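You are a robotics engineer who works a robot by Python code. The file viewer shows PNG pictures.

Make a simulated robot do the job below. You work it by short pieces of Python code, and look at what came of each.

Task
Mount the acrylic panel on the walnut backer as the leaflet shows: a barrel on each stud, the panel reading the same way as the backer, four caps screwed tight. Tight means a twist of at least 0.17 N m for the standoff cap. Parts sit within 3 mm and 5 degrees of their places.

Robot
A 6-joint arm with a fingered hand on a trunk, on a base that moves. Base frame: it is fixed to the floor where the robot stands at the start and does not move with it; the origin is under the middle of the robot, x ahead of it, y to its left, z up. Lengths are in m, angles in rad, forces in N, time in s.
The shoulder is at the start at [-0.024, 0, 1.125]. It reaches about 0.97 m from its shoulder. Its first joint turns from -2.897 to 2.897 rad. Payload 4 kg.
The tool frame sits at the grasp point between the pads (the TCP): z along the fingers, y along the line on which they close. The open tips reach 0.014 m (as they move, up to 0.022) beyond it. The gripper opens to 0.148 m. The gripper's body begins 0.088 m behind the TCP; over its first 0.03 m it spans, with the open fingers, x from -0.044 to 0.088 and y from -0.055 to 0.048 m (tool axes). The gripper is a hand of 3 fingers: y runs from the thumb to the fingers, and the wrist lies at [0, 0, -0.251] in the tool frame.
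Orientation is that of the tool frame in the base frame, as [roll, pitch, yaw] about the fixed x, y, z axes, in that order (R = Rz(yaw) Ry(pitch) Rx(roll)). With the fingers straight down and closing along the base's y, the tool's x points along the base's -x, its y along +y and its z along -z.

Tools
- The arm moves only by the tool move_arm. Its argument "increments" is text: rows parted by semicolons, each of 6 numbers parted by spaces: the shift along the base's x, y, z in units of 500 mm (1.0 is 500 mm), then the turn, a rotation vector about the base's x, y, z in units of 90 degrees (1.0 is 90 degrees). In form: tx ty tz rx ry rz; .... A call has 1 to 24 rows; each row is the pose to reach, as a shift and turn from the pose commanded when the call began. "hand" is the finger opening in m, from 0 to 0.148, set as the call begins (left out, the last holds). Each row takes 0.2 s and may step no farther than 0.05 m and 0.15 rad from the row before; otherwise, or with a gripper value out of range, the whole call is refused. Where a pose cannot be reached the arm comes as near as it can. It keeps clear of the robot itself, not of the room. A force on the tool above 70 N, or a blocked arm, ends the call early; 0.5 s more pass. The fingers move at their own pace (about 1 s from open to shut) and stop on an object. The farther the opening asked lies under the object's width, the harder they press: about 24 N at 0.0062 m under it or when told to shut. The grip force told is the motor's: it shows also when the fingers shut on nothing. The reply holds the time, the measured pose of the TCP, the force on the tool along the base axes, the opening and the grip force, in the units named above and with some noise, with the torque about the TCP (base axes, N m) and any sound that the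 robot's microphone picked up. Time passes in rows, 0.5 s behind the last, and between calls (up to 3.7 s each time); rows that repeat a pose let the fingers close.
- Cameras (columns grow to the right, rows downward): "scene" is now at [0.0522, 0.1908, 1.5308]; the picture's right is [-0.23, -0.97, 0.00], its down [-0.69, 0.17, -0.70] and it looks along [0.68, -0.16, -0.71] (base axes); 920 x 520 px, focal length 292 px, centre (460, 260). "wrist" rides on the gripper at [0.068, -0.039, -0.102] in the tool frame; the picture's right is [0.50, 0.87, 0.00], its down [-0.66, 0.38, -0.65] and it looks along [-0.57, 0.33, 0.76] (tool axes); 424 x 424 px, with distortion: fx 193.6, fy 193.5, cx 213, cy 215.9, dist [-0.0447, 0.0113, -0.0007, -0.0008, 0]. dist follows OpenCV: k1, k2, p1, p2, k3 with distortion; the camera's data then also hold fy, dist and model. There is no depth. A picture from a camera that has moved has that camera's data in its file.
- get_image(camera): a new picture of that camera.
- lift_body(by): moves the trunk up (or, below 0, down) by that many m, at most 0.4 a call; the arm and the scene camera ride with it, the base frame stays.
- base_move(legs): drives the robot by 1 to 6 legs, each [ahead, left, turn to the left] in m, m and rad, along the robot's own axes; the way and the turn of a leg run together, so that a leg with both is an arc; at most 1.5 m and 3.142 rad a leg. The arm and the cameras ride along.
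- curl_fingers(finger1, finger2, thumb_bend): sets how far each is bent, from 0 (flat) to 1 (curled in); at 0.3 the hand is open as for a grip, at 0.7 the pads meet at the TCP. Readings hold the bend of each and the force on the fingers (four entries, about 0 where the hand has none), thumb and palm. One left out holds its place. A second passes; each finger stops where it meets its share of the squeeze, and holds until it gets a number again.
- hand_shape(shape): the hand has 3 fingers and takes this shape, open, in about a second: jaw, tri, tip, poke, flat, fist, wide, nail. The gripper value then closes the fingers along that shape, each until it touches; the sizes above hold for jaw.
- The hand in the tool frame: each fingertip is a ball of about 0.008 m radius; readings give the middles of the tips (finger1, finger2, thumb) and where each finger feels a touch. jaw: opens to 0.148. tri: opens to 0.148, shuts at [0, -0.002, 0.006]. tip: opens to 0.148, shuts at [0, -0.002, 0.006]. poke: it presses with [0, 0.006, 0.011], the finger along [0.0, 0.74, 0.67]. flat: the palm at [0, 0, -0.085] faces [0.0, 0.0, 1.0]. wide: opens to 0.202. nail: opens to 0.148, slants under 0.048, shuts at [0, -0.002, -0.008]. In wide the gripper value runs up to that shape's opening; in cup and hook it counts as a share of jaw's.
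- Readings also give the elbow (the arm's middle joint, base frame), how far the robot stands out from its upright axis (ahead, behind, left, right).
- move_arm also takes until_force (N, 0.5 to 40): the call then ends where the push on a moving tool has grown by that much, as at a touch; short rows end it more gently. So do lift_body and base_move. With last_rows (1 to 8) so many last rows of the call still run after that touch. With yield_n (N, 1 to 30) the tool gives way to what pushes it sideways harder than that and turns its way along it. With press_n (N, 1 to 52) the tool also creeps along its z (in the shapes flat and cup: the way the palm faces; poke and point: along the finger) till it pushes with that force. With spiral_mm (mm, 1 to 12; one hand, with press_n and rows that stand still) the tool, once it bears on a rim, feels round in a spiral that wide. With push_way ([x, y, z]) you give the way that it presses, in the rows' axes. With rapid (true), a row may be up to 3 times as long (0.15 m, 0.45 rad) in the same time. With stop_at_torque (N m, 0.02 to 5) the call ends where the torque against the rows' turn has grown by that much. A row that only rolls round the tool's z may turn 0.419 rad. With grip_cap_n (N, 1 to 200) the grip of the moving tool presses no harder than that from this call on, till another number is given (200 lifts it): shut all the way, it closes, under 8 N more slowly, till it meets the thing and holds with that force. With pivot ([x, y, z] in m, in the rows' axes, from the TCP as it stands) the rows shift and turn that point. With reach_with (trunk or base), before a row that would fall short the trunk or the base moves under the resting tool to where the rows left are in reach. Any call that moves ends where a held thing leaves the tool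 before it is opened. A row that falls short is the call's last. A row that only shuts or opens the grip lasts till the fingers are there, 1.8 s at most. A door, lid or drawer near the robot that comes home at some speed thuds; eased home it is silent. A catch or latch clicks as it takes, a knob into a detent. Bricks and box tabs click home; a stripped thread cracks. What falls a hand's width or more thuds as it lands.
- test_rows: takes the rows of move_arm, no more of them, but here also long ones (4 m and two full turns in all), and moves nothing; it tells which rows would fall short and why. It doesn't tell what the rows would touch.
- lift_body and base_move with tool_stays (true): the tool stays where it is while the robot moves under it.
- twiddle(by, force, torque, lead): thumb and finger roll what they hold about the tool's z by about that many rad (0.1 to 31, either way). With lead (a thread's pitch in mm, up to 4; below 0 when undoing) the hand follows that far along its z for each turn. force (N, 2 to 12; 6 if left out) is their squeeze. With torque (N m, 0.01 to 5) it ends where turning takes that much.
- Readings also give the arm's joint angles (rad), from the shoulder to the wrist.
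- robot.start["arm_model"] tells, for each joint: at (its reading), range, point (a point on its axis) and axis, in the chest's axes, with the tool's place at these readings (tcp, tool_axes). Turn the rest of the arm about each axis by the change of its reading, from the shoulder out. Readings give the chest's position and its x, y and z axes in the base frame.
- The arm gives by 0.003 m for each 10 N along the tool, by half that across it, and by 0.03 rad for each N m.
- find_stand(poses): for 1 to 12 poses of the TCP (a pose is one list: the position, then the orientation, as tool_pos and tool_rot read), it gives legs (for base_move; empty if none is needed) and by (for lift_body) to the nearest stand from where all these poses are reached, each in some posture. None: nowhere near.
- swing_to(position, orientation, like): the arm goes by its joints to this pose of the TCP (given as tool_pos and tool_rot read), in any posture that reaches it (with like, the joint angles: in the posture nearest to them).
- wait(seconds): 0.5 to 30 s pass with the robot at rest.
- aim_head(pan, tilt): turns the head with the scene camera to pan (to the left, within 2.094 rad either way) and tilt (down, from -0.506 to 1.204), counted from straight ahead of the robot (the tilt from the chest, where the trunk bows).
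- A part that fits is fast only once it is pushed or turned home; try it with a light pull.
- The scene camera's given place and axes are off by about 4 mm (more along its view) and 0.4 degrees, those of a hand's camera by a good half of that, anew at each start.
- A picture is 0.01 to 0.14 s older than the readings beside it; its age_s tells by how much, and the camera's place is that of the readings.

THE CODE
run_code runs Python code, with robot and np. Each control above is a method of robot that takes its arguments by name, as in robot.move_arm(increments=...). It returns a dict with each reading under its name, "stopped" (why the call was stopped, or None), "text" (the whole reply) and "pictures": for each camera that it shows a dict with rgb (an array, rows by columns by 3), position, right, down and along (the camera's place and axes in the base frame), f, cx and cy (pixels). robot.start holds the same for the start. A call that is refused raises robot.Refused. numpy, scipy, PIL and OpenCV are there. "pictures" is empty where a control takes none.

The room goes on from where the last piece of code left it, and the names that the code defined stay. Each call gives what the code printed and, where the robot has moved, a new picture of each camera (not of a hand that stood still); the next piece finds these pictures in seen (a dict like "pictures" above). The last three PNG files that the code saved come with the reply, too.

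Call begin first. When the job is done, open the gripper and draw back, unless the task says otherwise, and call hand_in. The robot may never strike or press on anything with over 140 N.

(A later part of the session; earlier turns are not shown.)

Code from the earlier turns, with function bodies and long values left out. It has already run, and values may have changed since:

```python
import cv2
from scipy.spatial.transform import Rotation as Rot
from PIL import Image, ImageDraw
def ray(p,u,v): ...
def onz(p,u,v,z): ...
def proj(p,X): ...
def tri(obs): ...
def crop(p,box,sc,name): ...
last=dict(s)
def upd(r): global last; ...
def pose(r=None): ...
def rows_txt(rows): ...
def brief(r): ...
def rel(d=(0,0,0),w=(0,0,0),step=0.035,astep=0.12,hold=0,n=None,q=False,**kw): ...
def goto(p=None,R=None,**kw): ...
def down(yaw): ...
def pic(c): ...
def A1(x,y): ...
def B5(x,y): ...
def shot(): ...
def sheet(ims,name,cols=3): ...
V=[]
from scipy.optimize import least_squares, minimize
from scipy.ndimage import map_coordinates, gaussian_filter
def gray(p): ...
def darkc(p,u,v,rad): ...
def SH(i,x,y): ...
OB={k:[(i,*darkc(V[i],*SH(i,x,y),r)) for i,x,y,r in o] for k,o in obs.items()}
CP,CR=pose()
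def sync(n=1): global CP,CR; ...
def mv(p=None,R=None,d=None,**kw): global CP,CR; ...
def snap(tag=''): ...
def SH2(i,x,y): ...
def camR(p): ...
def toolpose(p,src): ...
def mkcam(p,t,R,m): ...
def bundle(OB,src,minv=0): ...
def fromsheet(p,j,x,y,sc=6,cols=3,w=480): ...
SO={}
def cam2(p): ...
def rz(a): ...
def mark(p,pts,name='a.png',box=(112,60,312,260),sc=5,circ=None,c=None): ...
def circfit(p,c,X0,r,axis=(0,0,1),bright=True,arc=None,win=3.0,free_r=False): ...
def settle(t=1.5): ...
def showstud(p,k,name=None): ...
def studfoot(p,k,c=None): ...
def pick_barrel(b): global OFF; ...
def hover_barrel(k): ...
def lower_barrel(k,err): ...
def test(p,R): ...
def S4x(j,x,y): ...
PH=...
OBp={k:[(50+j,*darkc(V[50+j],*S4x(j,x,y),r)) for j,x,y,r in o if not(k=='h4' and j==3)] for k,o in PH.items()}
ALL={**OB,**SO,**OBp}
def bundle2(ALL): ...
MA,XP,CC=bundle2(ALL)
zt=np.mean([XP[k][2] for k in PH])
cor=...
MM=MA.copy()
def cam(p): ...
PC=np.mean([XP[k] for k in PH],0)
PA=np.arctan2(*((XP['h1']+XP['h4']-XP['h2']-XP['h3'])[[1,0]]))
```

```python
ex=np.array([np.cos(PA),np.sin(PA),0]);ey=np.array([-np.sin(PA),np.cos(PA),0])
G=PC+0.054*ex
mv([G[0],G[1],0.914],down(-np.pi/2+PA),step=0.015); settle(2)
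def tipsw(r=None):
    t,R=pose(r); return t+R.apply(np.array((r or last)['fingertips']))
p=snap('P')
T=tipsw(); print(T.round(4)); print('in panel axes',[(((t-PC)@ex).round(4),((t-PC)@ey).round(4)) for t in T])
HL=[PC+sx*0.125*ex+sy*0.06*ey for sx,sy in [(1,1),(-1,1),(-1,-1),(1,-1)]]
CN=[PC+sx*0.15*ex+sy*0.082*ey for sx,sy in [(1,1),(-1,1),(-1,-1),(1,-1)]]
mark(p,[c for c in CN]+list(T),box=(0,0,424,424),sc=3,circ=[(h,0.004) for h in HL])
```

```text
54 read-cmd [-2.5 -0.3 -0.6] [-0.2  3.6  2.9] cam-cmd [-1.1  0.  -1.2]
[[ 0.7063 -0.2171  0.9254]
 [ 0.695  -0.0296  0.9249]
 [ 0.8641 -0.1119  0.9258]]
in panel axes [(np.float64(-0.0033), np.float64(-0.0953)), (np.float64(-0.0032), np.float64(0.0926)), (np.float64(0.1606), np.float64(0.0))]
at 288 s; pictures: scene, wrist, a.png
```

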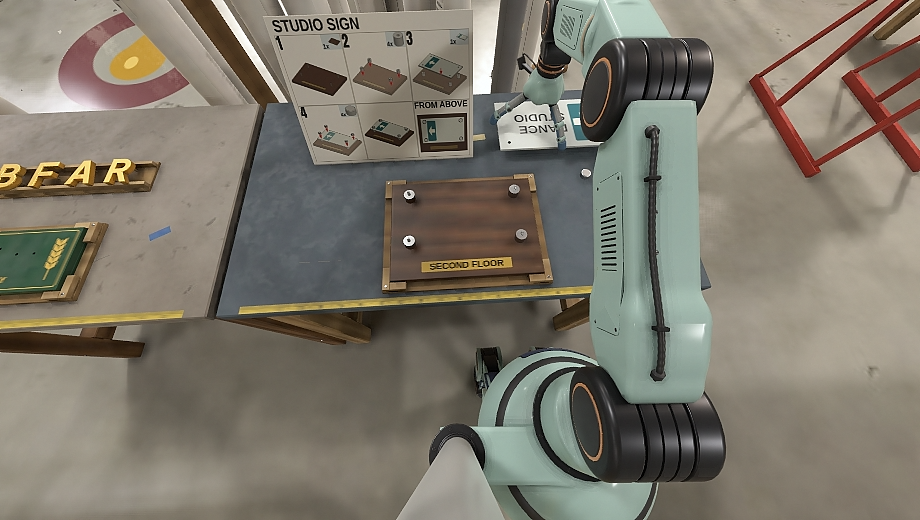

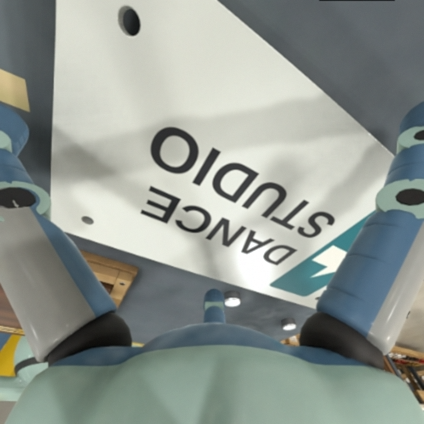

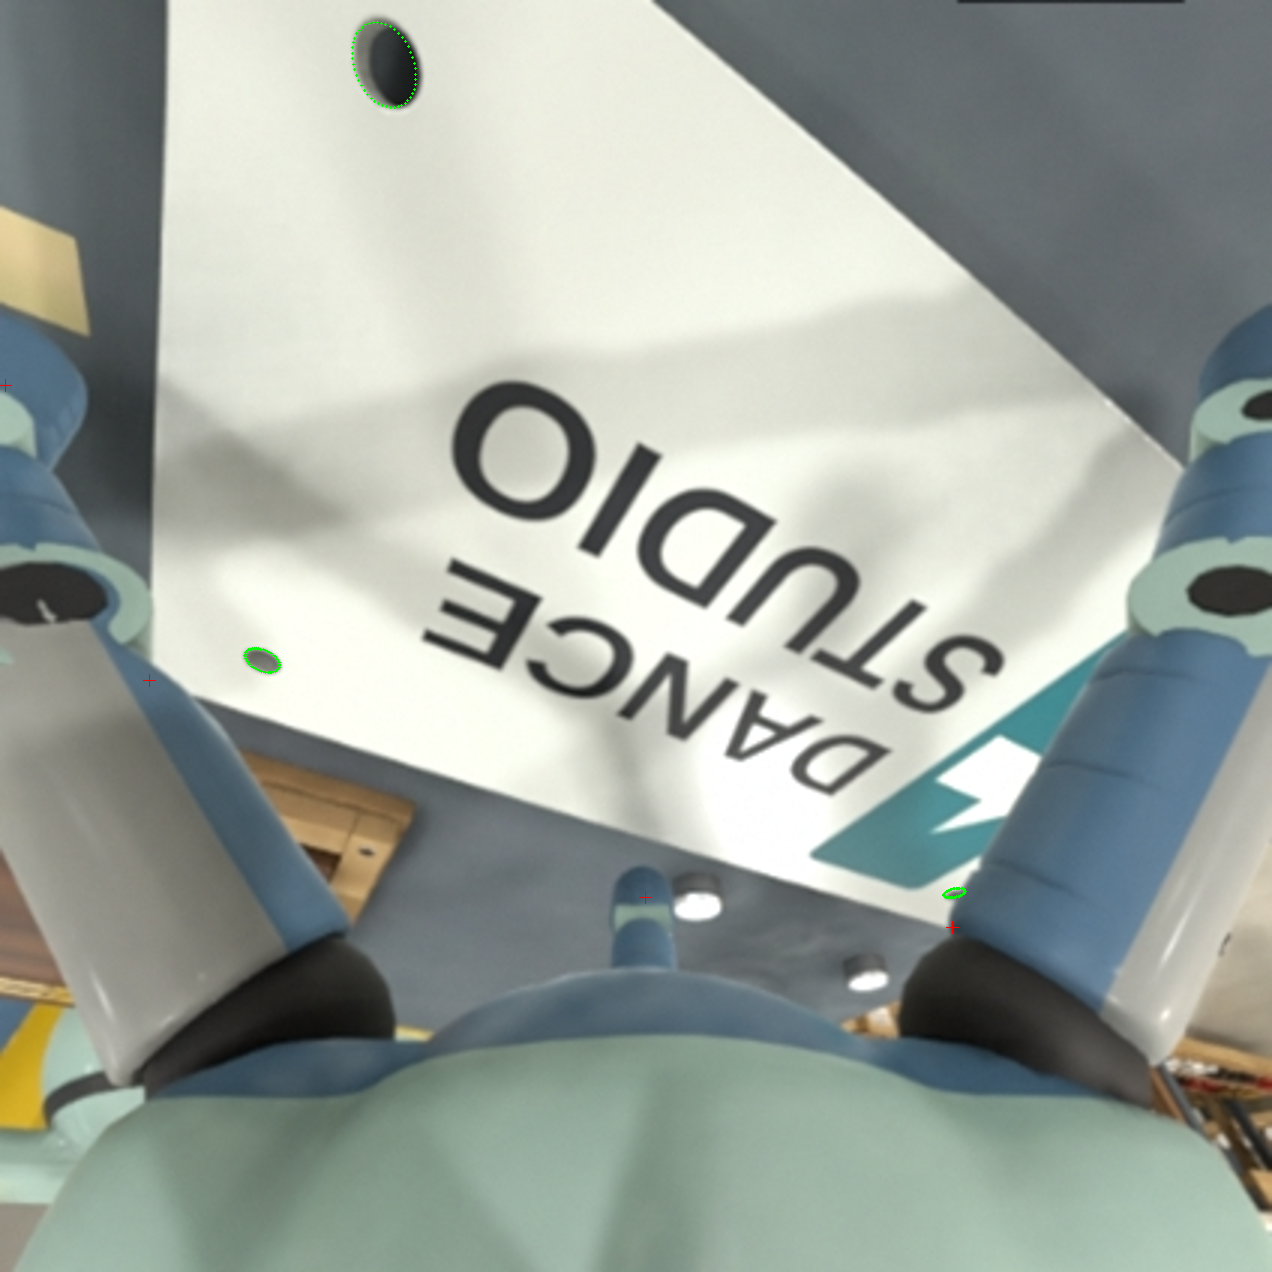

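```python
mv(d=0.0025*ex+0.0008*ey,hold=1)
r=mv([CP[0],CP[1],0.8995],step=0.003,until_force=3,hold=2); brief(r); settle(1.0)
p=snap('P'); print(last['finger forces'])
T=tipsw(); print('in panel axes',[[round(float(x),4) for x in ((t-PC)@ex,(t-PC)@ey,t[2])] for t in T])
mark(p,[c for c in CN]+list(T),box=(90,0,170,60),sc=12,circ=[(h,0.004) for h in HL]+[(h-[0,0,0.006],0.004) for h in HL])
```

```text
{'t': 289.7, 'tool_pos': [0.7598, -0.1177, 0.8987], 'tool_rot': [3.138, 0.0, -1.507], 'wrist_force': [0.3, 0.3, 1.0], 'wrist_torque': [0.0, -0.02, 0.02], 'finger_gap': 0.201, 'gripper_force': 0.1, 'stopped': None}
   ['mean force: [0.06, -0.13, -0.14]', "joints allow a turn about the tool's z of: [1.396, -4.538]"]
55 read-cmd [-0.4 -0.2 -0.7] [-0.2  3.6  2.9] cam-cmd [-0.1  0.1 -0.2]
[0.0, 0.0, 0.0, 0.0, 0.0, 0.0]
in panel axes [[0.0013, -0.0945, 0.9108], [0.0015, 0.0934, 0.9103], [0.1652, 0.0009, 0.9112]]
at 291 s; pictures: scene, wrist, a.png
```

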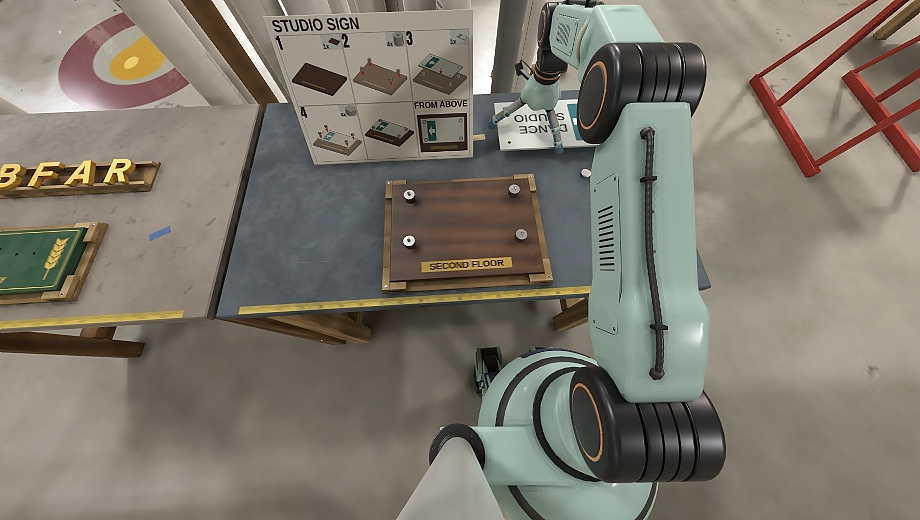

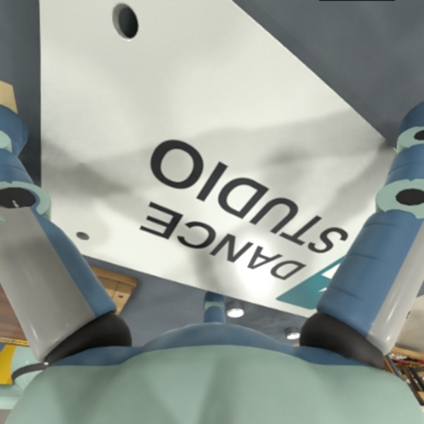

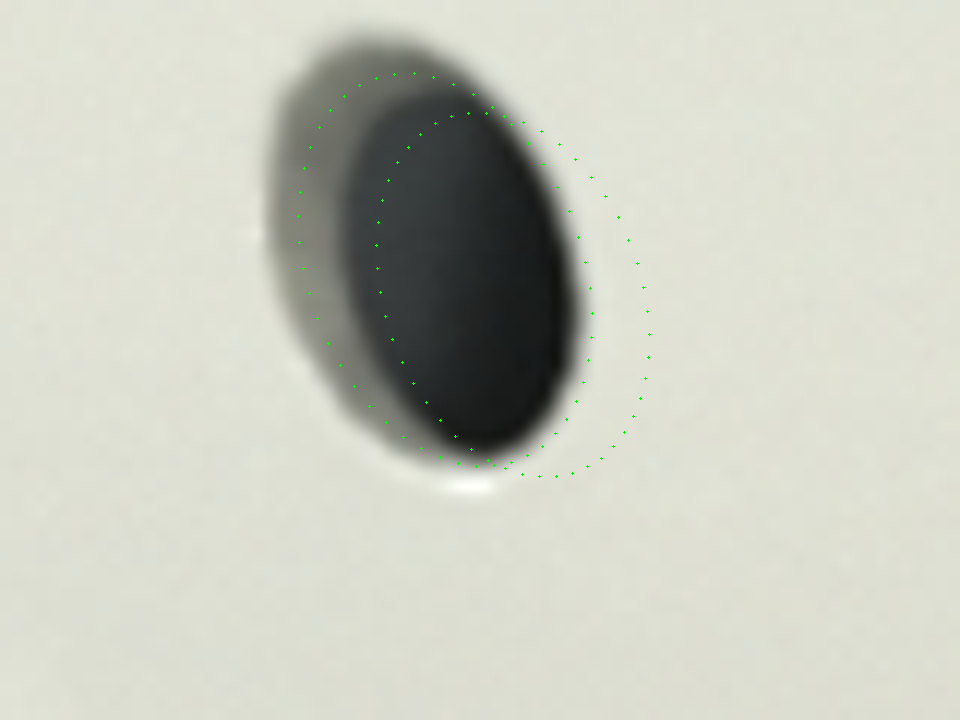

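```python
r=mv(d=[0,0,0],hand=0.17,grip_cap_n=16,hold=5); print(r['text'])
T=tipsw(); print('in panel axes',[[round(float(x),4) for x in ((t-PC)@ex,(t-PC)@ey,t[2])] for t in T])
p=snap('Pg')
mark(p,[c for c in CN]+list(T),box=(0,0,424,424),sc=3,circ=[(h,0.004) for h in HL])
```

```text
t: 293.3
tool_pos: [0.7598, -0.1179, 0.9006]
tool_rot: [3.133, -0.002, -1.508]
wrist_force: [2.1, 0.4, 4.9]
mean force: [1.28, -0.09, 3.67]
wrist_torque: [-0.01, 0.21, 0.01]
finger_gap: 0.1897
gripper_force: 15.7
shape: wide
bend: [0.12, 0.13, 0.09]
finger forces: [13.0, 13.0, 0.0, 0.1, 10.8, 0.0]
fingertips: [[0.0892, 0.0506, -0.007], [-0.0879, 0.0502, -0.0061], [-0.0001, -0.0972, -0.0052]]
touch: [[0.083, 0.0489, -0.011], [-0.0814, 0.0496, -0.0111], [-0.0006, -0.0912, -0.0107]]
joint angles: [-0.017, 0.955, 0.0, 0.932, -0.012, 1.122, 1.529]
elbow: [0.7565, 0.2114, 1.2686]
joints allow a turn about the tool's z of: [1.396, -4.538]
trunk travel left (down, up): [-0.275, 0.042]
robot x, y, heading: [0.7518, 0.5385, -1.563]
stands out: [0.758, 0.278, 0.335, 0.26]
chest position: [0.7497, 0.5897, 1.1294]
chest axes: [[-0.0009, -0.9913, -0.1317], [1.0, -0.0008, -0.0002], [0.0001, -0.1317, 0.9913]]
head pan, tilt: [-0.002, 1.201]
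in panel axes [[0.0057, -0.0888, 0.9082], [0.0058, 0.0883, 0.907], [0.1533, 0.0007, 0.905]]
56 read-cmd [-0.4 -0.4  1.6] [-2.4  6.5  1.9] cam-cmd [ 0.5 -0.3  1.8]
at 294 s; pictures: scene, wrist, a.png
```

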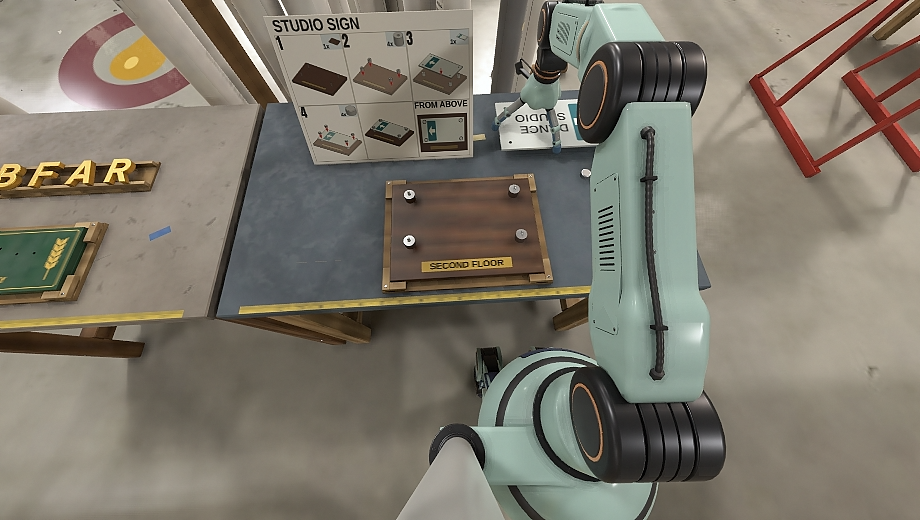

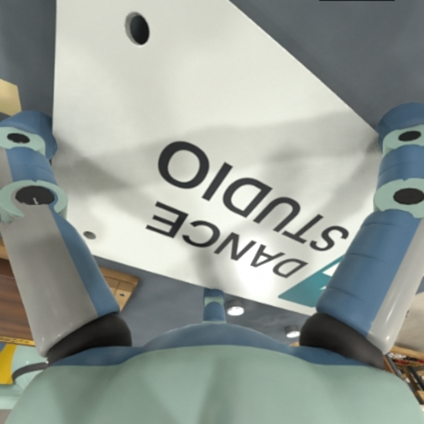

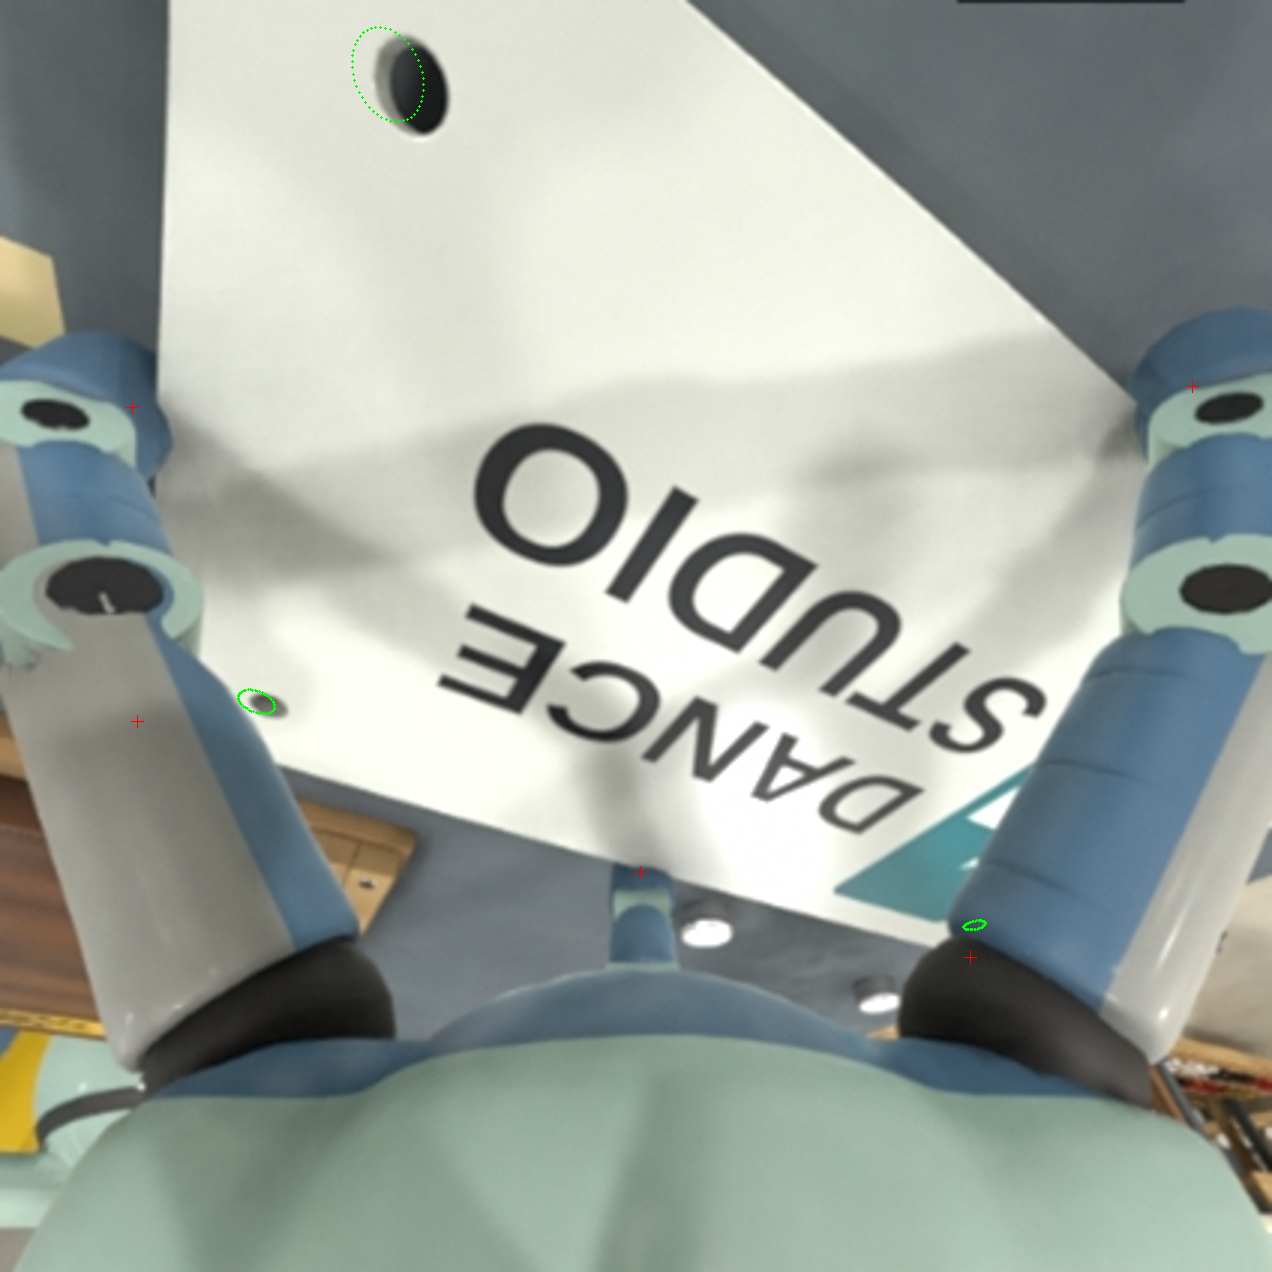

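```python
def st(r=None):
    r=r or last
    print(r['t'],'pos',r['tool_pos'],'mf',r.get('mean force'),'tq',r['wrist_torque'],'ff',r['finger forces'],'\n   tips',r['fingertips'],'\n   touch',r.get('touch'))
def holepix(p,uv=(138,28)):
    g=gray(p); u,v=uv; x0,x1,y0,y1=max(0,int(u-30)),int(u+30),max(0,int(v-28)),int(v+30)
    sub=g[y0:y1,x0:x1]; bg=np.percentile(sub,80); w=np.clip((bg-sub-15)/(0.22*bg),0,1)
    yy,xx=np.mgrid[y0:y1,x0:x1]; return np.round([(w*xx).sum()/w.sum(),(w*yy).sum()/w.sum(),w.sum()],2)
print(holepix(p))
st(settle(2)); p=snap('Pg'); print(holepix(p))
r=mv(d=[0,0,0.008],step=0.002,hold=3); st(r); p=snap('Pg'); print(holepix(p))
st(settle(2)); p=snap('Pg'); print(holepix(p))
```

```text
[136.81  28.1  656.49]
295.8 pos [0.7596, -0.1179, 0.9009] mf [1.8, 0.34, 5.72] tq [-0.07, 0.35, 0.01] ff [16.2, 16.2, 0.0, 0.1, 7.1, 0.0] 
   tips [[0.0893, 0.051, -0.0068], [-0.0879, 0.0502, -0.0061], [0.0004, -0.0974, -0.0067]] 
   touch [[0.0835, 0.0506, -0.0108], [-0.0813, 0.0486, -0.0116], [0.0003, -0.0923, -0.0109]]
57 read-cmd [-0.6 -0.4  1.4] [-4.9 14.3  2.9] cam-cmd [0.  0.2 2. ]
[135.92  27.59 668.5 ]
297.9 pos [0.7598, -0.1174, 0.9059] mf [-0.07, 0.49, -1.52] tq [-0.07, 0.09, -0.01] ff [15.9, 16.1, 0.1, 0.0, 4.5, 0.0] 
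   tips [[0.0886, 0.0506, -0.0057], [-0.0874, 0.0501, -0.0062], [0.0004, -0.0974, -0.0067]] 
   touch [[0.0826, 0.0496, -0.0084], [-0.0806, 0.0499, -0.0082], [-0.0002, -0.0909, -0.0109]]
58 read-cmd [-0.4  0.  -1.6] [-2.3  4.5 -1.1] cam-cmd [-0.3 -0.  -1.9]
[137.4   28.44 648.02]
300.4 pos [0.7598, -0.1175, 0.9058] mf [0.07, 0.21, -1.63] tq [-0.05, 0.08, -0.01] ff [15.9, 16.1, 0.0, 0.0, 4.5, 0.0] 
   tips [[0.0886, 0.0506, -0.0057], [-0.0874, 0.0501, -0.0062], [0.0004, -0.0974, -0.0067]] 
   touch [[0.0831, 0.0507, -0.0081], [-0.0814, 0.0484, -0.0073], [-0.0006, -0.0909, -0.0109]]
59 read-cmd [-0.4  0.  -1.7] [-2.3  5.5 -0.1] cam-cmd [-0.3 -0.  -2. ]
[137.42  28.4  648.14]
at 301 s; pictures: scene, wrist
```

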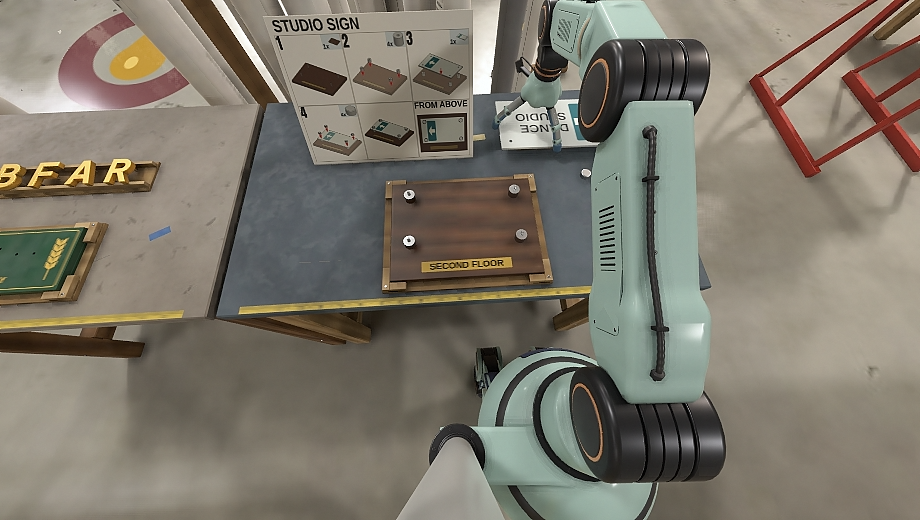

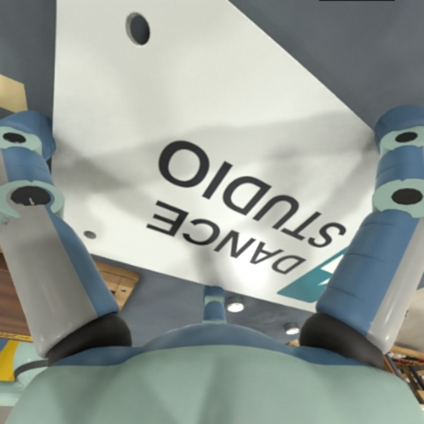

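```python
r=mv(d=[0,0,-0.005],step=0.002,hold=2); st(r)
r=mv(d=[0,0,0],hand=0.202,hold=3); st(r)
def panelfit(p,c,z,init,use=(0,3),edges=True,show=None):
    """x,y,angle of the panel lying level at height z, from edges and holes"""
    g=gaussian_filter(gray(p),0.7); x=np.array(init,float)
    for it,win in enumerate([12,5,3]):
        R2=rz(x[2]); C0=np.r_[x[:2],z]; pts=[]
        for kind,locs in (('y',[(s,0.082,0,1) for s in np.linspace(-0.14,0.14,29)]+[(s,-0.082,0,-1) for s in np.linspace(-0.14,0.14,29)]),('x',[(0.15*q,s,q,0) for s in np.linspace(-0.075,0.075,31) for q in (1,-1)])):
            for a,b,nx,ny in locs:
                Pw=C0+R2.apply([a,b,0]); uv=proj(c,Pw)[0]; n=proj(c,Pw+R2.apply([nx,ny,0])*0.001)[0]-uv; n/=np.linalg.norm(n)
                if not(3<uv[0]<420 and 3<uv[1]<330) or HM[int(uv[1]),int(uv[0])]: continue
                ts=np.arange(-win,win,0.1); Q=uv+ts[:,None]*n; val=map_coordinates(g,[Q[:,1],Q[:,0]],order=1,mode='nearest'); dv=-np.gradient(val)*10; j=dv.argmax()
                if dv[j]>8 and 0<j<len(ts)-1: pts.append((onz(c,*Q[j],z),nx,ny,np.linalg.norm(proj(c,Pw+R2.apply([nx,ny,0])*0.001)[0]-uv)))
        def f(x):
            Ri=rz(-x[2]); L=Ri.apply(np.array([q[0] for q in pts])-np.r_[x[:2],z]); n=np.array([q[1:3] for q in pts]); w=np.array([q[3] for q in pts])
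            return ((L[:,:2]*n).sum(1)-np.where(n[:,0]!=0,0.1498,0.082))*1000*np.minimum(w,1.5)
        o=least_squares(f,x,loss='cauchy',f_scale=0.4,x_scale=0.001); x=o.x
    return x,len(pts),np.median(np.abs(o.fun))
HM=np.zeros((424,424),np.uint8)
cv2.fillPoly(HM,[np.array([(0,95),(62,100),(76,200),(140,315),(0,424)]),np.array([(424,90),(368,105),(362,210),(290,310),(424,424)]),np.array([(0,424),(0,340),(195,315),(197,280),(232,280),(234,315),(424,340),(424,424)])],1)
p=snap('P'); x,n,e=panelfit(p,cam(p),PC[2],[PC[0]-0.003,PC[1],PA]); print(x,n,e)
```

```text
302.0 pos [0.7586, -0.118, 0.9038] mf [1.45, 0.34, 4.06] tq [-0.03, 0.25, -0.02] ff [16.6, 17.0, 0.0, 0.0, 4.3, 0.0] 
   tips [[0.0886, 0.0506, -0.0057], [-0.0874, 0.0501, -0.0062], [0.0004, -0.0974, -0.0067]] 
   touch [[0.0835, 0.0511, -0.0076], [-0.0811, 0.048, -0.0081], [0.0008, -0.0927, -0.0093]]
304.3 pos [0.7586, -0.1181, 0.9039] mf [0.01, -0.1, 0.11] tq [-0.02, 0.04, 0.02] ff [0.3, 0.0, 0.0, 0.0, 0.0, 0.0] 
   tips [[0.0925, 0.0529, -0.0084], [-0.0951, 0.0553, -0.012], [0.0005, -0.1078, -0.0128]] 
   touch None
60 read-cmd [-1.6 -0.5  1.4] [-2.8 12.4 -0.1] cam-cmd [-0.1 -0.3  0.9]
[ 0.70088261 -0.12148661  0.05090496] 30 0.34302905277959883
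at 305 s; pictures: scene, wrist
```

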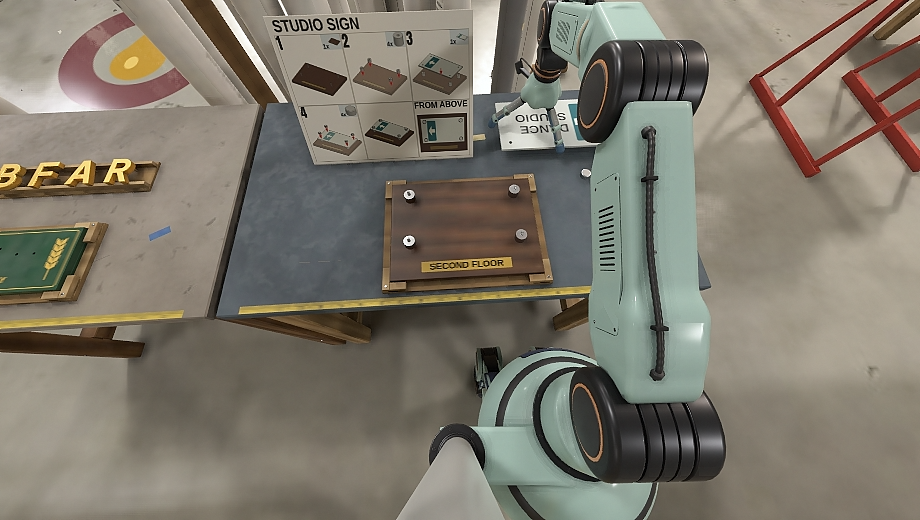

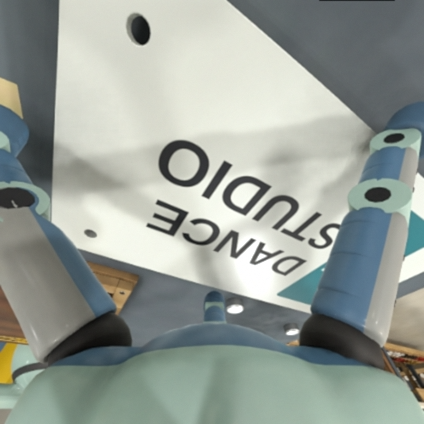

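```python
st(settle(1.0))
r=mv(d=[0,0,0.03],step=0.004,hold=1); st(r)
r=upd(robot.hand_shape(shape='wide')); st(r)
settle(1); p=snap('P'); x,n,e=panelfit(p,cam(p),PC[2],x); print(x,n,e)
```

```text
305.8 pos [0.7586, -0.118, 0.9039] mf [-0.01, -0.24, -0.11] tq [-0.03, 0.03, 0.02] ff [0.2, 0.0, 0.0, 0.0, 0.1, 0.1] 
   tips [[0.0925, 0.0529, -0.0084], [-0.0951, 0.0553, -0.012], [-0.0006, -0.1091, -0.0138]] 
   touch None
307.7 pos [0.7593, -0.1172, 0.9306] mf None tq [-0.01, 0.0, 0.0] ff [0.0, 0.0, 0.1, 0.0, 0.0, 0.1] 
   tips [[0.091, 0.0528, -0.0076], [-0.0951, 0.0553, -0.012], [-0.0006, -0.1091, -0.0138]] 
   touch None
308.6 pos [0.7593, -0.1173, 0.9304] mf None tq [-0.02, 0.01, 0.02] ff [0.0, 0.1, 0.0, 0.0, 0.1, 0.0] 
   tips [[0.091, 0.0528, -0.0076], [-0.0951, 0.0553, -0.012], [-0.0006, -0.1091, -0.0138]] 
   touch None
61 read-cmd [-0.9  0.2 -2.1] [-5.2  3.3  2.9] cam-cmd [-0.2 -0.7 -0.7]
[ 0.69951777 -0.12247187  0.06135244] 59 0.26881334767819925
at 310 s; pictures: scene, wrist
```

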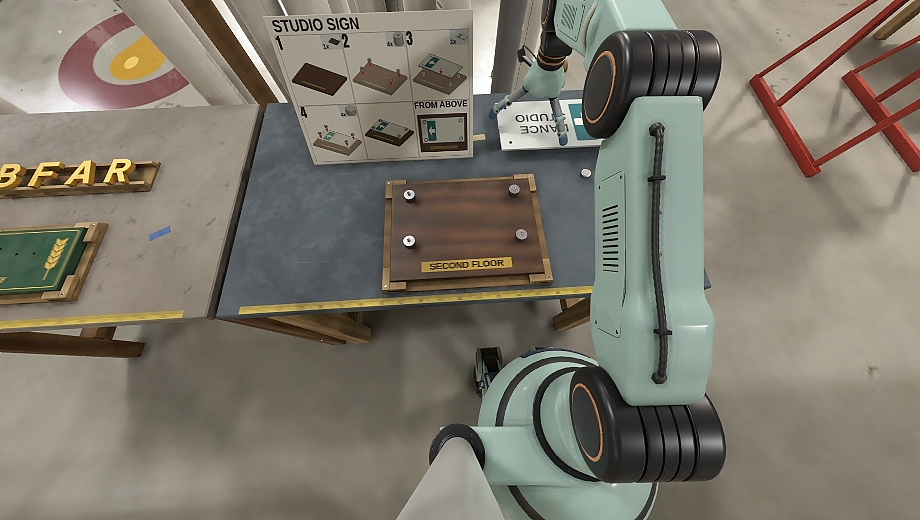

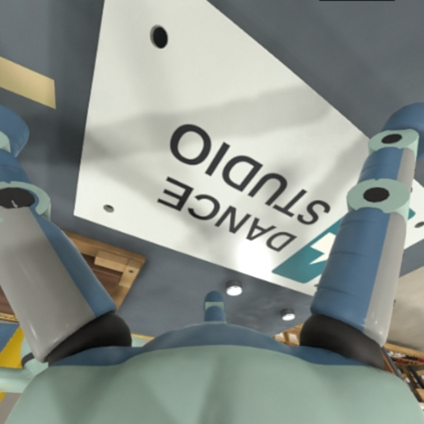

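```python
mv(d=[0,0,0.02])
r=upd(robot.hand_shape(shape='jaw')); st(r); a=pic('wrist')
r=upd(robot.hand_shape(shape='wide')); st(r); b=pic('wrist')
sheet([Image.fromarray(a['rgb']),Image.fromarray(b['rgb'])],'a.png',2)
```

```text
311.7 pos [0.7588, -0.1181, 0.9511] mf None tq [-0.01, 0.01, -0.01] ff [0.0, 0.0, 0.1, 0.0, 0.0, 0.0] 
   tips [[0.0706, 0.0409, 0.0058], [-0.0722, 0.0417, 0.0058], [-0.0001, -0.0815, 0.0055]] 
   touch None
312.6 pos [0.7588, -0.1181, 0.9511] mf None tq [-0.01, 0.0, 0.02] ff [0.0, 0.0, 0.0, 0.0, 0.0, 0.0] 
   tips [[0.0955, 0.0544, -0.0109], [-0.0956, 0.0546, -0.0104], [0.0, -0.1088, -0.0135]] 
   touch None
at 313 s; pictures: scene, wrist, a.png
```

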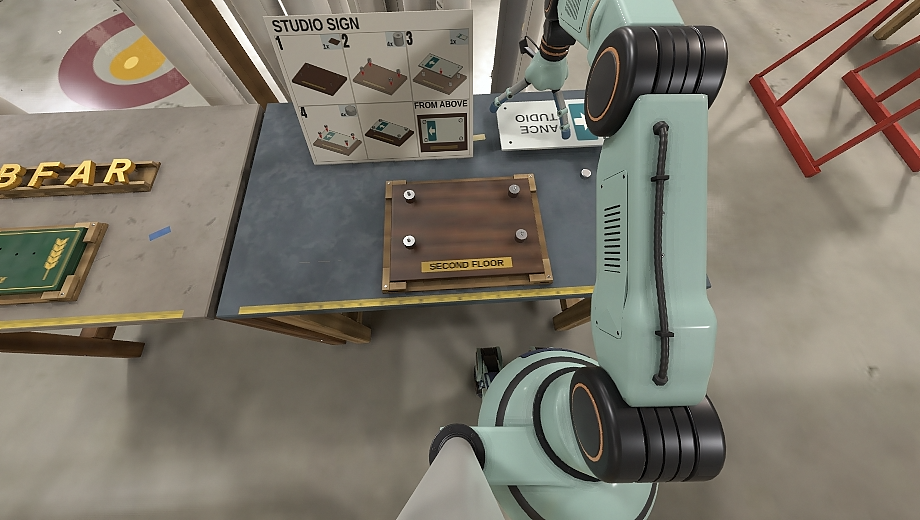

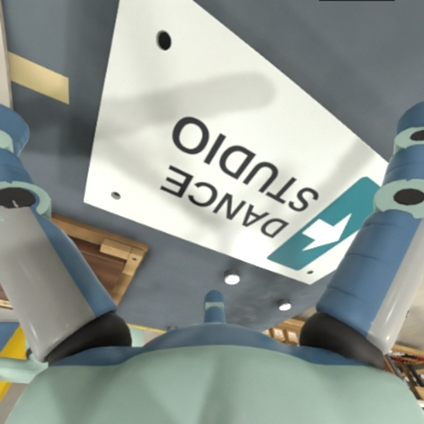

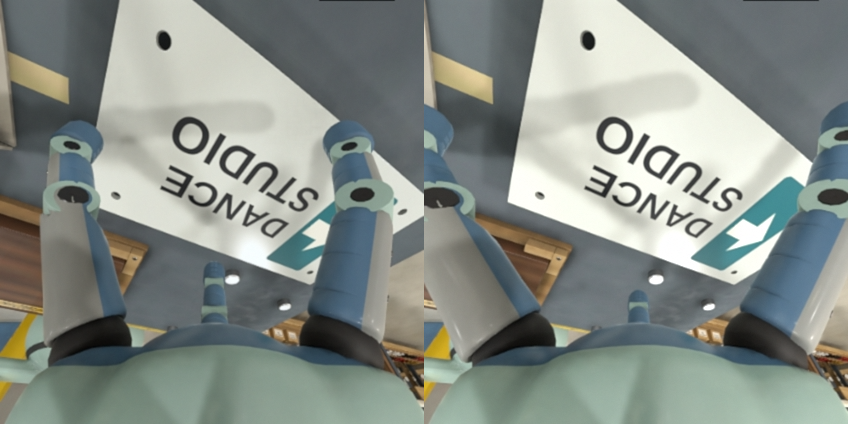

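```python
MM=MA.copy(); MM[2]=-0.0024; DZ=0.0024
def camtool(p): return mkcam(p,np.zeros(3),Rot.identity(),MM)
def joint(p,u,v,which,off=0.0095):
    rd=np.array([0.866,0.5,0]) if which==1 else np.array([0,-1.,0]); n=np.array([0.5,-0.866,0]) if which==1 else np.array([1.,0,0])
    u,v=darkc(p,u,v,12 if v<170 else 18) if u<412 and u>10 else (u,v)
    o,d=ray(camtool(p),u,v); t=(off-o@n)/(d@n); X=o+t*d; return np.array([X@rd,X[2]])
for i,js in [(2,[(1,351,145),(1,365,194)]),(28,[(1,277,172),(1,323,197)]),(56,[(1,409,135),(1,408,196),(0,18,138),(0,35,197)]),(59,[(1,406,137),(1,404,196),(0,14,137),(0,32,197)]),(60,[(1,395,139),(1,377,193)])]:
    p_=V[i]; out=[]
    for w,u,v in js: out.append(joint(p_,u,v,w))
    for a in range(0,len(js),2):
        w=js[a][0]; t=p_['tips'][0 if w==1 else 2]; tip=np.array([np.hypot(t[0],t[1]),t[2]]); d=tip-out[a]; m=out[a]-out[a+1]
        print(i,w,'tip',tip.round(4),'dip',out[a].round(4),'pip',out[a+1].round(4),'distal slant',np.degrees(np.arctan2(*d)).round(0),np.hypot(*d).round(4),'middle slant',np.degrees(np.arctan2(*m)).round(0),np.hypot(*m).round(4))
```

```text
2 1 tip [0.0826 0.006 ] dip [ 0.0779 -0.0172] pip [ 0.0655 -0.0505] distal slant 12.0 0.0237 middle slant 20.0 0.0355
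28 1 tip [0.0281 0.0058] dip [ 0.0375 -0.0041] pip [ 0.0536 -0.0462] distal slant -43.0 0.0137 middle slant -21.0 0.045
56 1 tip [ 0.1026 -0.007 ] dip [ 0.094  -0.0278] pip [ 0.0749 -0.0565] distal slant 22.0 0.0225 middle slant 34.0 0.0345
56 0 tip [ 0.098  -0.0055] dip [ 0.093  -0.0289] pip [ 0.0724 -0.0531] distal slant 12.0 0.0239 middle slant 40.0 0.0318
59 1 tip [ 0.102  -0.0057] dip [ 0.0929 -0.0277] pip [ 0.0743 -0.0563] distal slant 23.0 0.0238 middle slant 33.0 0.0341
59 0 tip [ 0.0974 -0.0067] dip [ 0.0938 -0.0297] pip [ 0.0731 -0.0538] distal slant 9.0 0.0233 middle slant 41.0 0.0317
60 1 tip [ 0.1066 -0.0084] dip [ 0.0907 -0.0244] pip [ 0.0686 -0.0517] distal slant 45.0 0.0225 middle slant 39.0 0.0352
at 313 s; pictures: none, as the robot has not moved
```

```python
PC=np.array([0.6998,-0.1222,0.9094+DZ])
settle(0.5); p=snap('P'); x,n,e=panelfit(p,cam(p),PC[2],[PC[0],PC[1],PA]); print(x,n,e)
PC[:2]=(PC[:2]+x[:2])/2
G=PC+0.0615*ex
mv([G[0],G[1],0.915],step=0.01); r=mv([G[0],G[1],0.9005],step=0.003,until_force=3,hold=2); settle(1)
T=tipsw(); print('in panel axes',[[round(float(x),4) for x in ((t-PC)@ex,(t-PC)@ey,t[2])] for t in T])
r=mv(d=[0,0,0],hand=0.172,grip_cap_n=14,hold=6); st(r); p=snap('Pg'); print(holepix(p,(160,35)))
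for i in range(4):
    r=mv(d=[0,0,0.003],step=0.0015,hold=4); st(r); print(holepix(pic('wrist'),(160,35)))
```

```text
62 read-cmd [-1.4 -0.6 -1.4] [-5.2  3.3  2.9] cam-cmd [ 0.1 -0.3 -2.4]
[ 0.70056447 -0.12135913  0.06064848] 71 0.11713402334033736
in panel axes [[0.0067, -0.094, 0.9121], [0.0068, 0.0957, 0.9119], [0.1701, 0.0012, 0.913]]
319.5 pos [0.7613, -0.1179, 0.901] mf [1.2, 0.12, 2.71] tq [-0.01, 0.09, -0.01] ff [9.2, 9.3, 0.1, 0.1, 10.4, 0.1] 
   tips [[0.0894, 0.0505, -0.0069], [-0.0889, 0.0512, -0.007], [0.0004, -0.0943, -0.0023]] 
   touch [[0.0824, 0.0492, -0.0098], [-0.0825, 0.0493, -0.0113], [0.0009, -0.0881, -0.011]]
63 read-cmd [-0.3  0.1  0.5] [-3.5  8.4  0.9] cam-cmd [-0.   2.1  0.4]
[147.21  37.49 615.29]
321.4 pos [0.7613, -0.1163, 0.9037] mf [0.44, 0.2, -0.62] tq [-0.02, 0.23, -0.04] ff [9.6, 10.2, 0.0, 0.0, 8.6, 0.0] 
   tips [[0.0894, 0.0505, -0.0069], [-0.0876, 0.0499, -0.0052], [0.0002, -0.0903, -0.0003]] 
   touch [[0.0814, 0.0497, -0.0092], [-0.0821, 0.05, -0.0089], [-0.0002, -0.086, -0.0074]]
[154.75  41.83 573.77]
322.7 pos [0.7609, -0.1173, 0.905] mf [0.59, 0.07, -1.49] tq [0.0, 0.08, 0.02] ff [10.2, 10.1, 0.0, 0.1, 7.6, 0.1] 
   tips [[0.088, 0.052, -0.007], [-0.0885, 0.051, -0.0062], [0.0006, -0.09, -0.0002]] 
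   touch [[0.0817, 0.0513, -0.0073], [-0.082, 0.0502, -0.0082], [-0.0002, -0.0838, -0.006]]
[157.95  44.03 552.59]
324.4 pos [0.7616, -0.1179, 0.9076] mf [0.33, 0.41, -1.78] tq [-0.01, 0.02, -0.03] ff [10.6, 11.4, 0.1, 0.1, 5.7, 0.1] 
   tips [[0.088, 0.0506, -0.0058], [-0.0874, 0.0511, -0.0061], [0.0006, -0.09, -0.0002]] 
   touch [[0.0823, 0.0508, -0.0062], [-0.0818, 0.0499, -0.0055], [0.0005, -0.0843, -0.0058]]
[159.18  43.94 546.51]
326.1 pos [0.7612, -0.119, 0.9105] mf [0.31, 0.15, -2.13] tq [0.02, -0.05, -0.03] ff [11.2, 11.4, 0.0, 0.0, 4.0, 0.0] 
   tips [[0.088, 0.0506, -0.0058], [-0.0873, 0.0517, -0.005], [0.0006, -0.09, -0.0002]] 
   touch [[0.0826, 0.0515, -0.0052], [-0.0824, 0.0512, -0.0054], [0.0005, -0.0832, -0.006]]
[160.36  44.94 537.82]
at 326 s; pictures: scene, wrist
```

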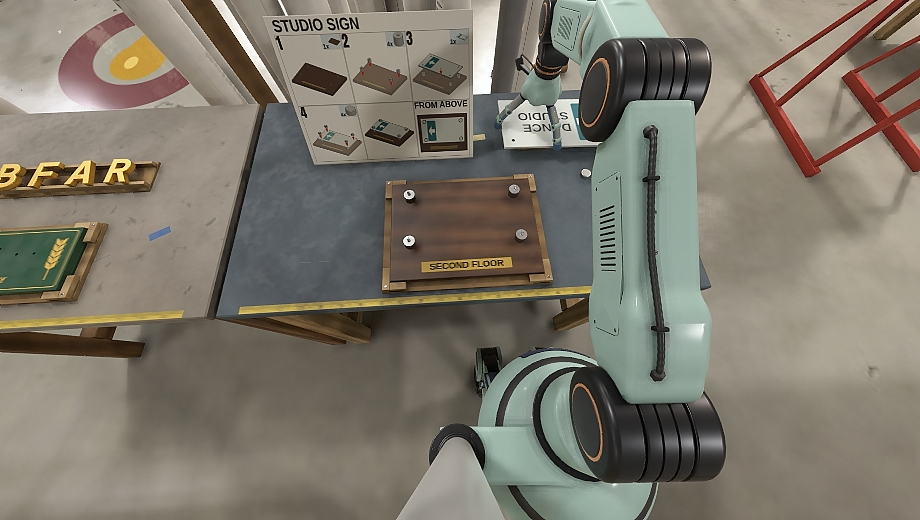

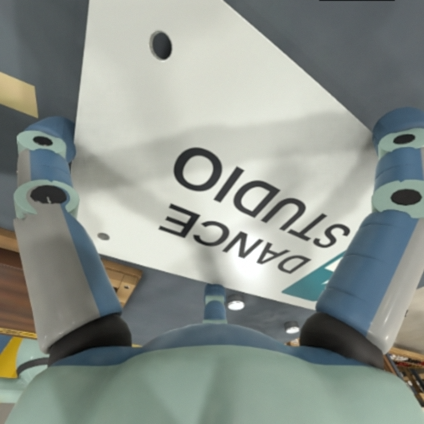

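```python
from scipy.ndimage import maximum_filter
PC0=np.array([0.70384,-0.12175,0.9094+DZ])
RES=0.0005
xs=np.arange(-0.16,0.16,RES);ys=np.arange(-0.09,0.09,RES);GX,GY=np.meshgrid(xs,ys)
def rect(p,c,C,A):
    Pw=C+rz(A).apply(np.stack([GX.ravel(),GY.ravel(),0*GX.ravel()],1)); uv=proj(c,Pw)
    return map_coordinates(p['rgb'][...,0].astype(float),[uv[:,1],uv[:,0]],order=3).reshape(GX.shape)
def shiftc(c): 
    q=dict(c); return q
CT=np.mean([XP[k] for k in PH],0)
T1=rect(V[51],CC[51],CT,PA);T2=rect(V[53],CC[53],CT,PA)
def nrm(T): return T/gaussian_filter(maximum_filter(T,41),8)
TT=(nrm(T1)+nrm(T2))/2
Image.fromarray(np.vstack([nrm(T1),nrm(T2),TT]).clip(0,1).__mul__(255).astype(np.uint8)[::-1]).save('a.png')
import contourpy
MP=[];MN=[]
Ts=gaussian_filter(TT,1.0); gy,gx=np.gradient(Ts)
for line in contourpy.contour_generator(z=Ts).lines(0.64):
    for a,b in line[::5]:
        X_,Y_=xs[0]+a*RES,ys[0]+b*RES
        if abs(X_)<0.112 and abs(Y_)<0.072:
            n=np.array([gx[int(round(b)),int(round(a))],gy[int(round(b)),int(round(a))]]); MP.append([X_,Y_,0]);MN.append([*(n/np.linalg.norm(n)),0])
nprint=len(MP)
for s_ in np.linspace(-0.145,0.145,59):
    for q in (1,-1): MP.append([s_,0.082*q,0]);MN.append([0,-q,0])
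for s_ in np.linspace(-0.078,0.078,40):
    for q in (1,-1): MP.append([0.15*q,s_,0]);MN.append([-q,0,0])
HP=np.array([[sx*0.125,sy*0.06,0] for sx,sy in [(1,1),(-1,1),(-1,-1),(1,-1)]])
for h in HP:
    for a in np.linspace(0,2*np.pi,24,endpoint=False): n=np.array([np.cos(a),np.sin(a),0]); MP.append(h+0.00425*n);MN.append(n)
MP=np.array(MP);MN=np.array(MN);print(nprint,len(MP))
```

```text
code45:12: RuntimeWarning: invalid value encountered in divide
  def nrm(T): return T/gaussian_filter(maximum_filter(T,41),8)
code45:14: RuntimeWarning: invalid value encountered in cast
  Image.fromarray(np.vstack([nrm(T1),nrm(T2),TT]).clip(0,1).__mul__(255).astype(np.uint8)[::-1]).save('a.png')
Traceback (most recent call last):
  File "code45", line 15, in <module>
    import contourpy
ModuleNotFoundError: No module named 'contourpy'
at 326 s; pictures: a.png
```

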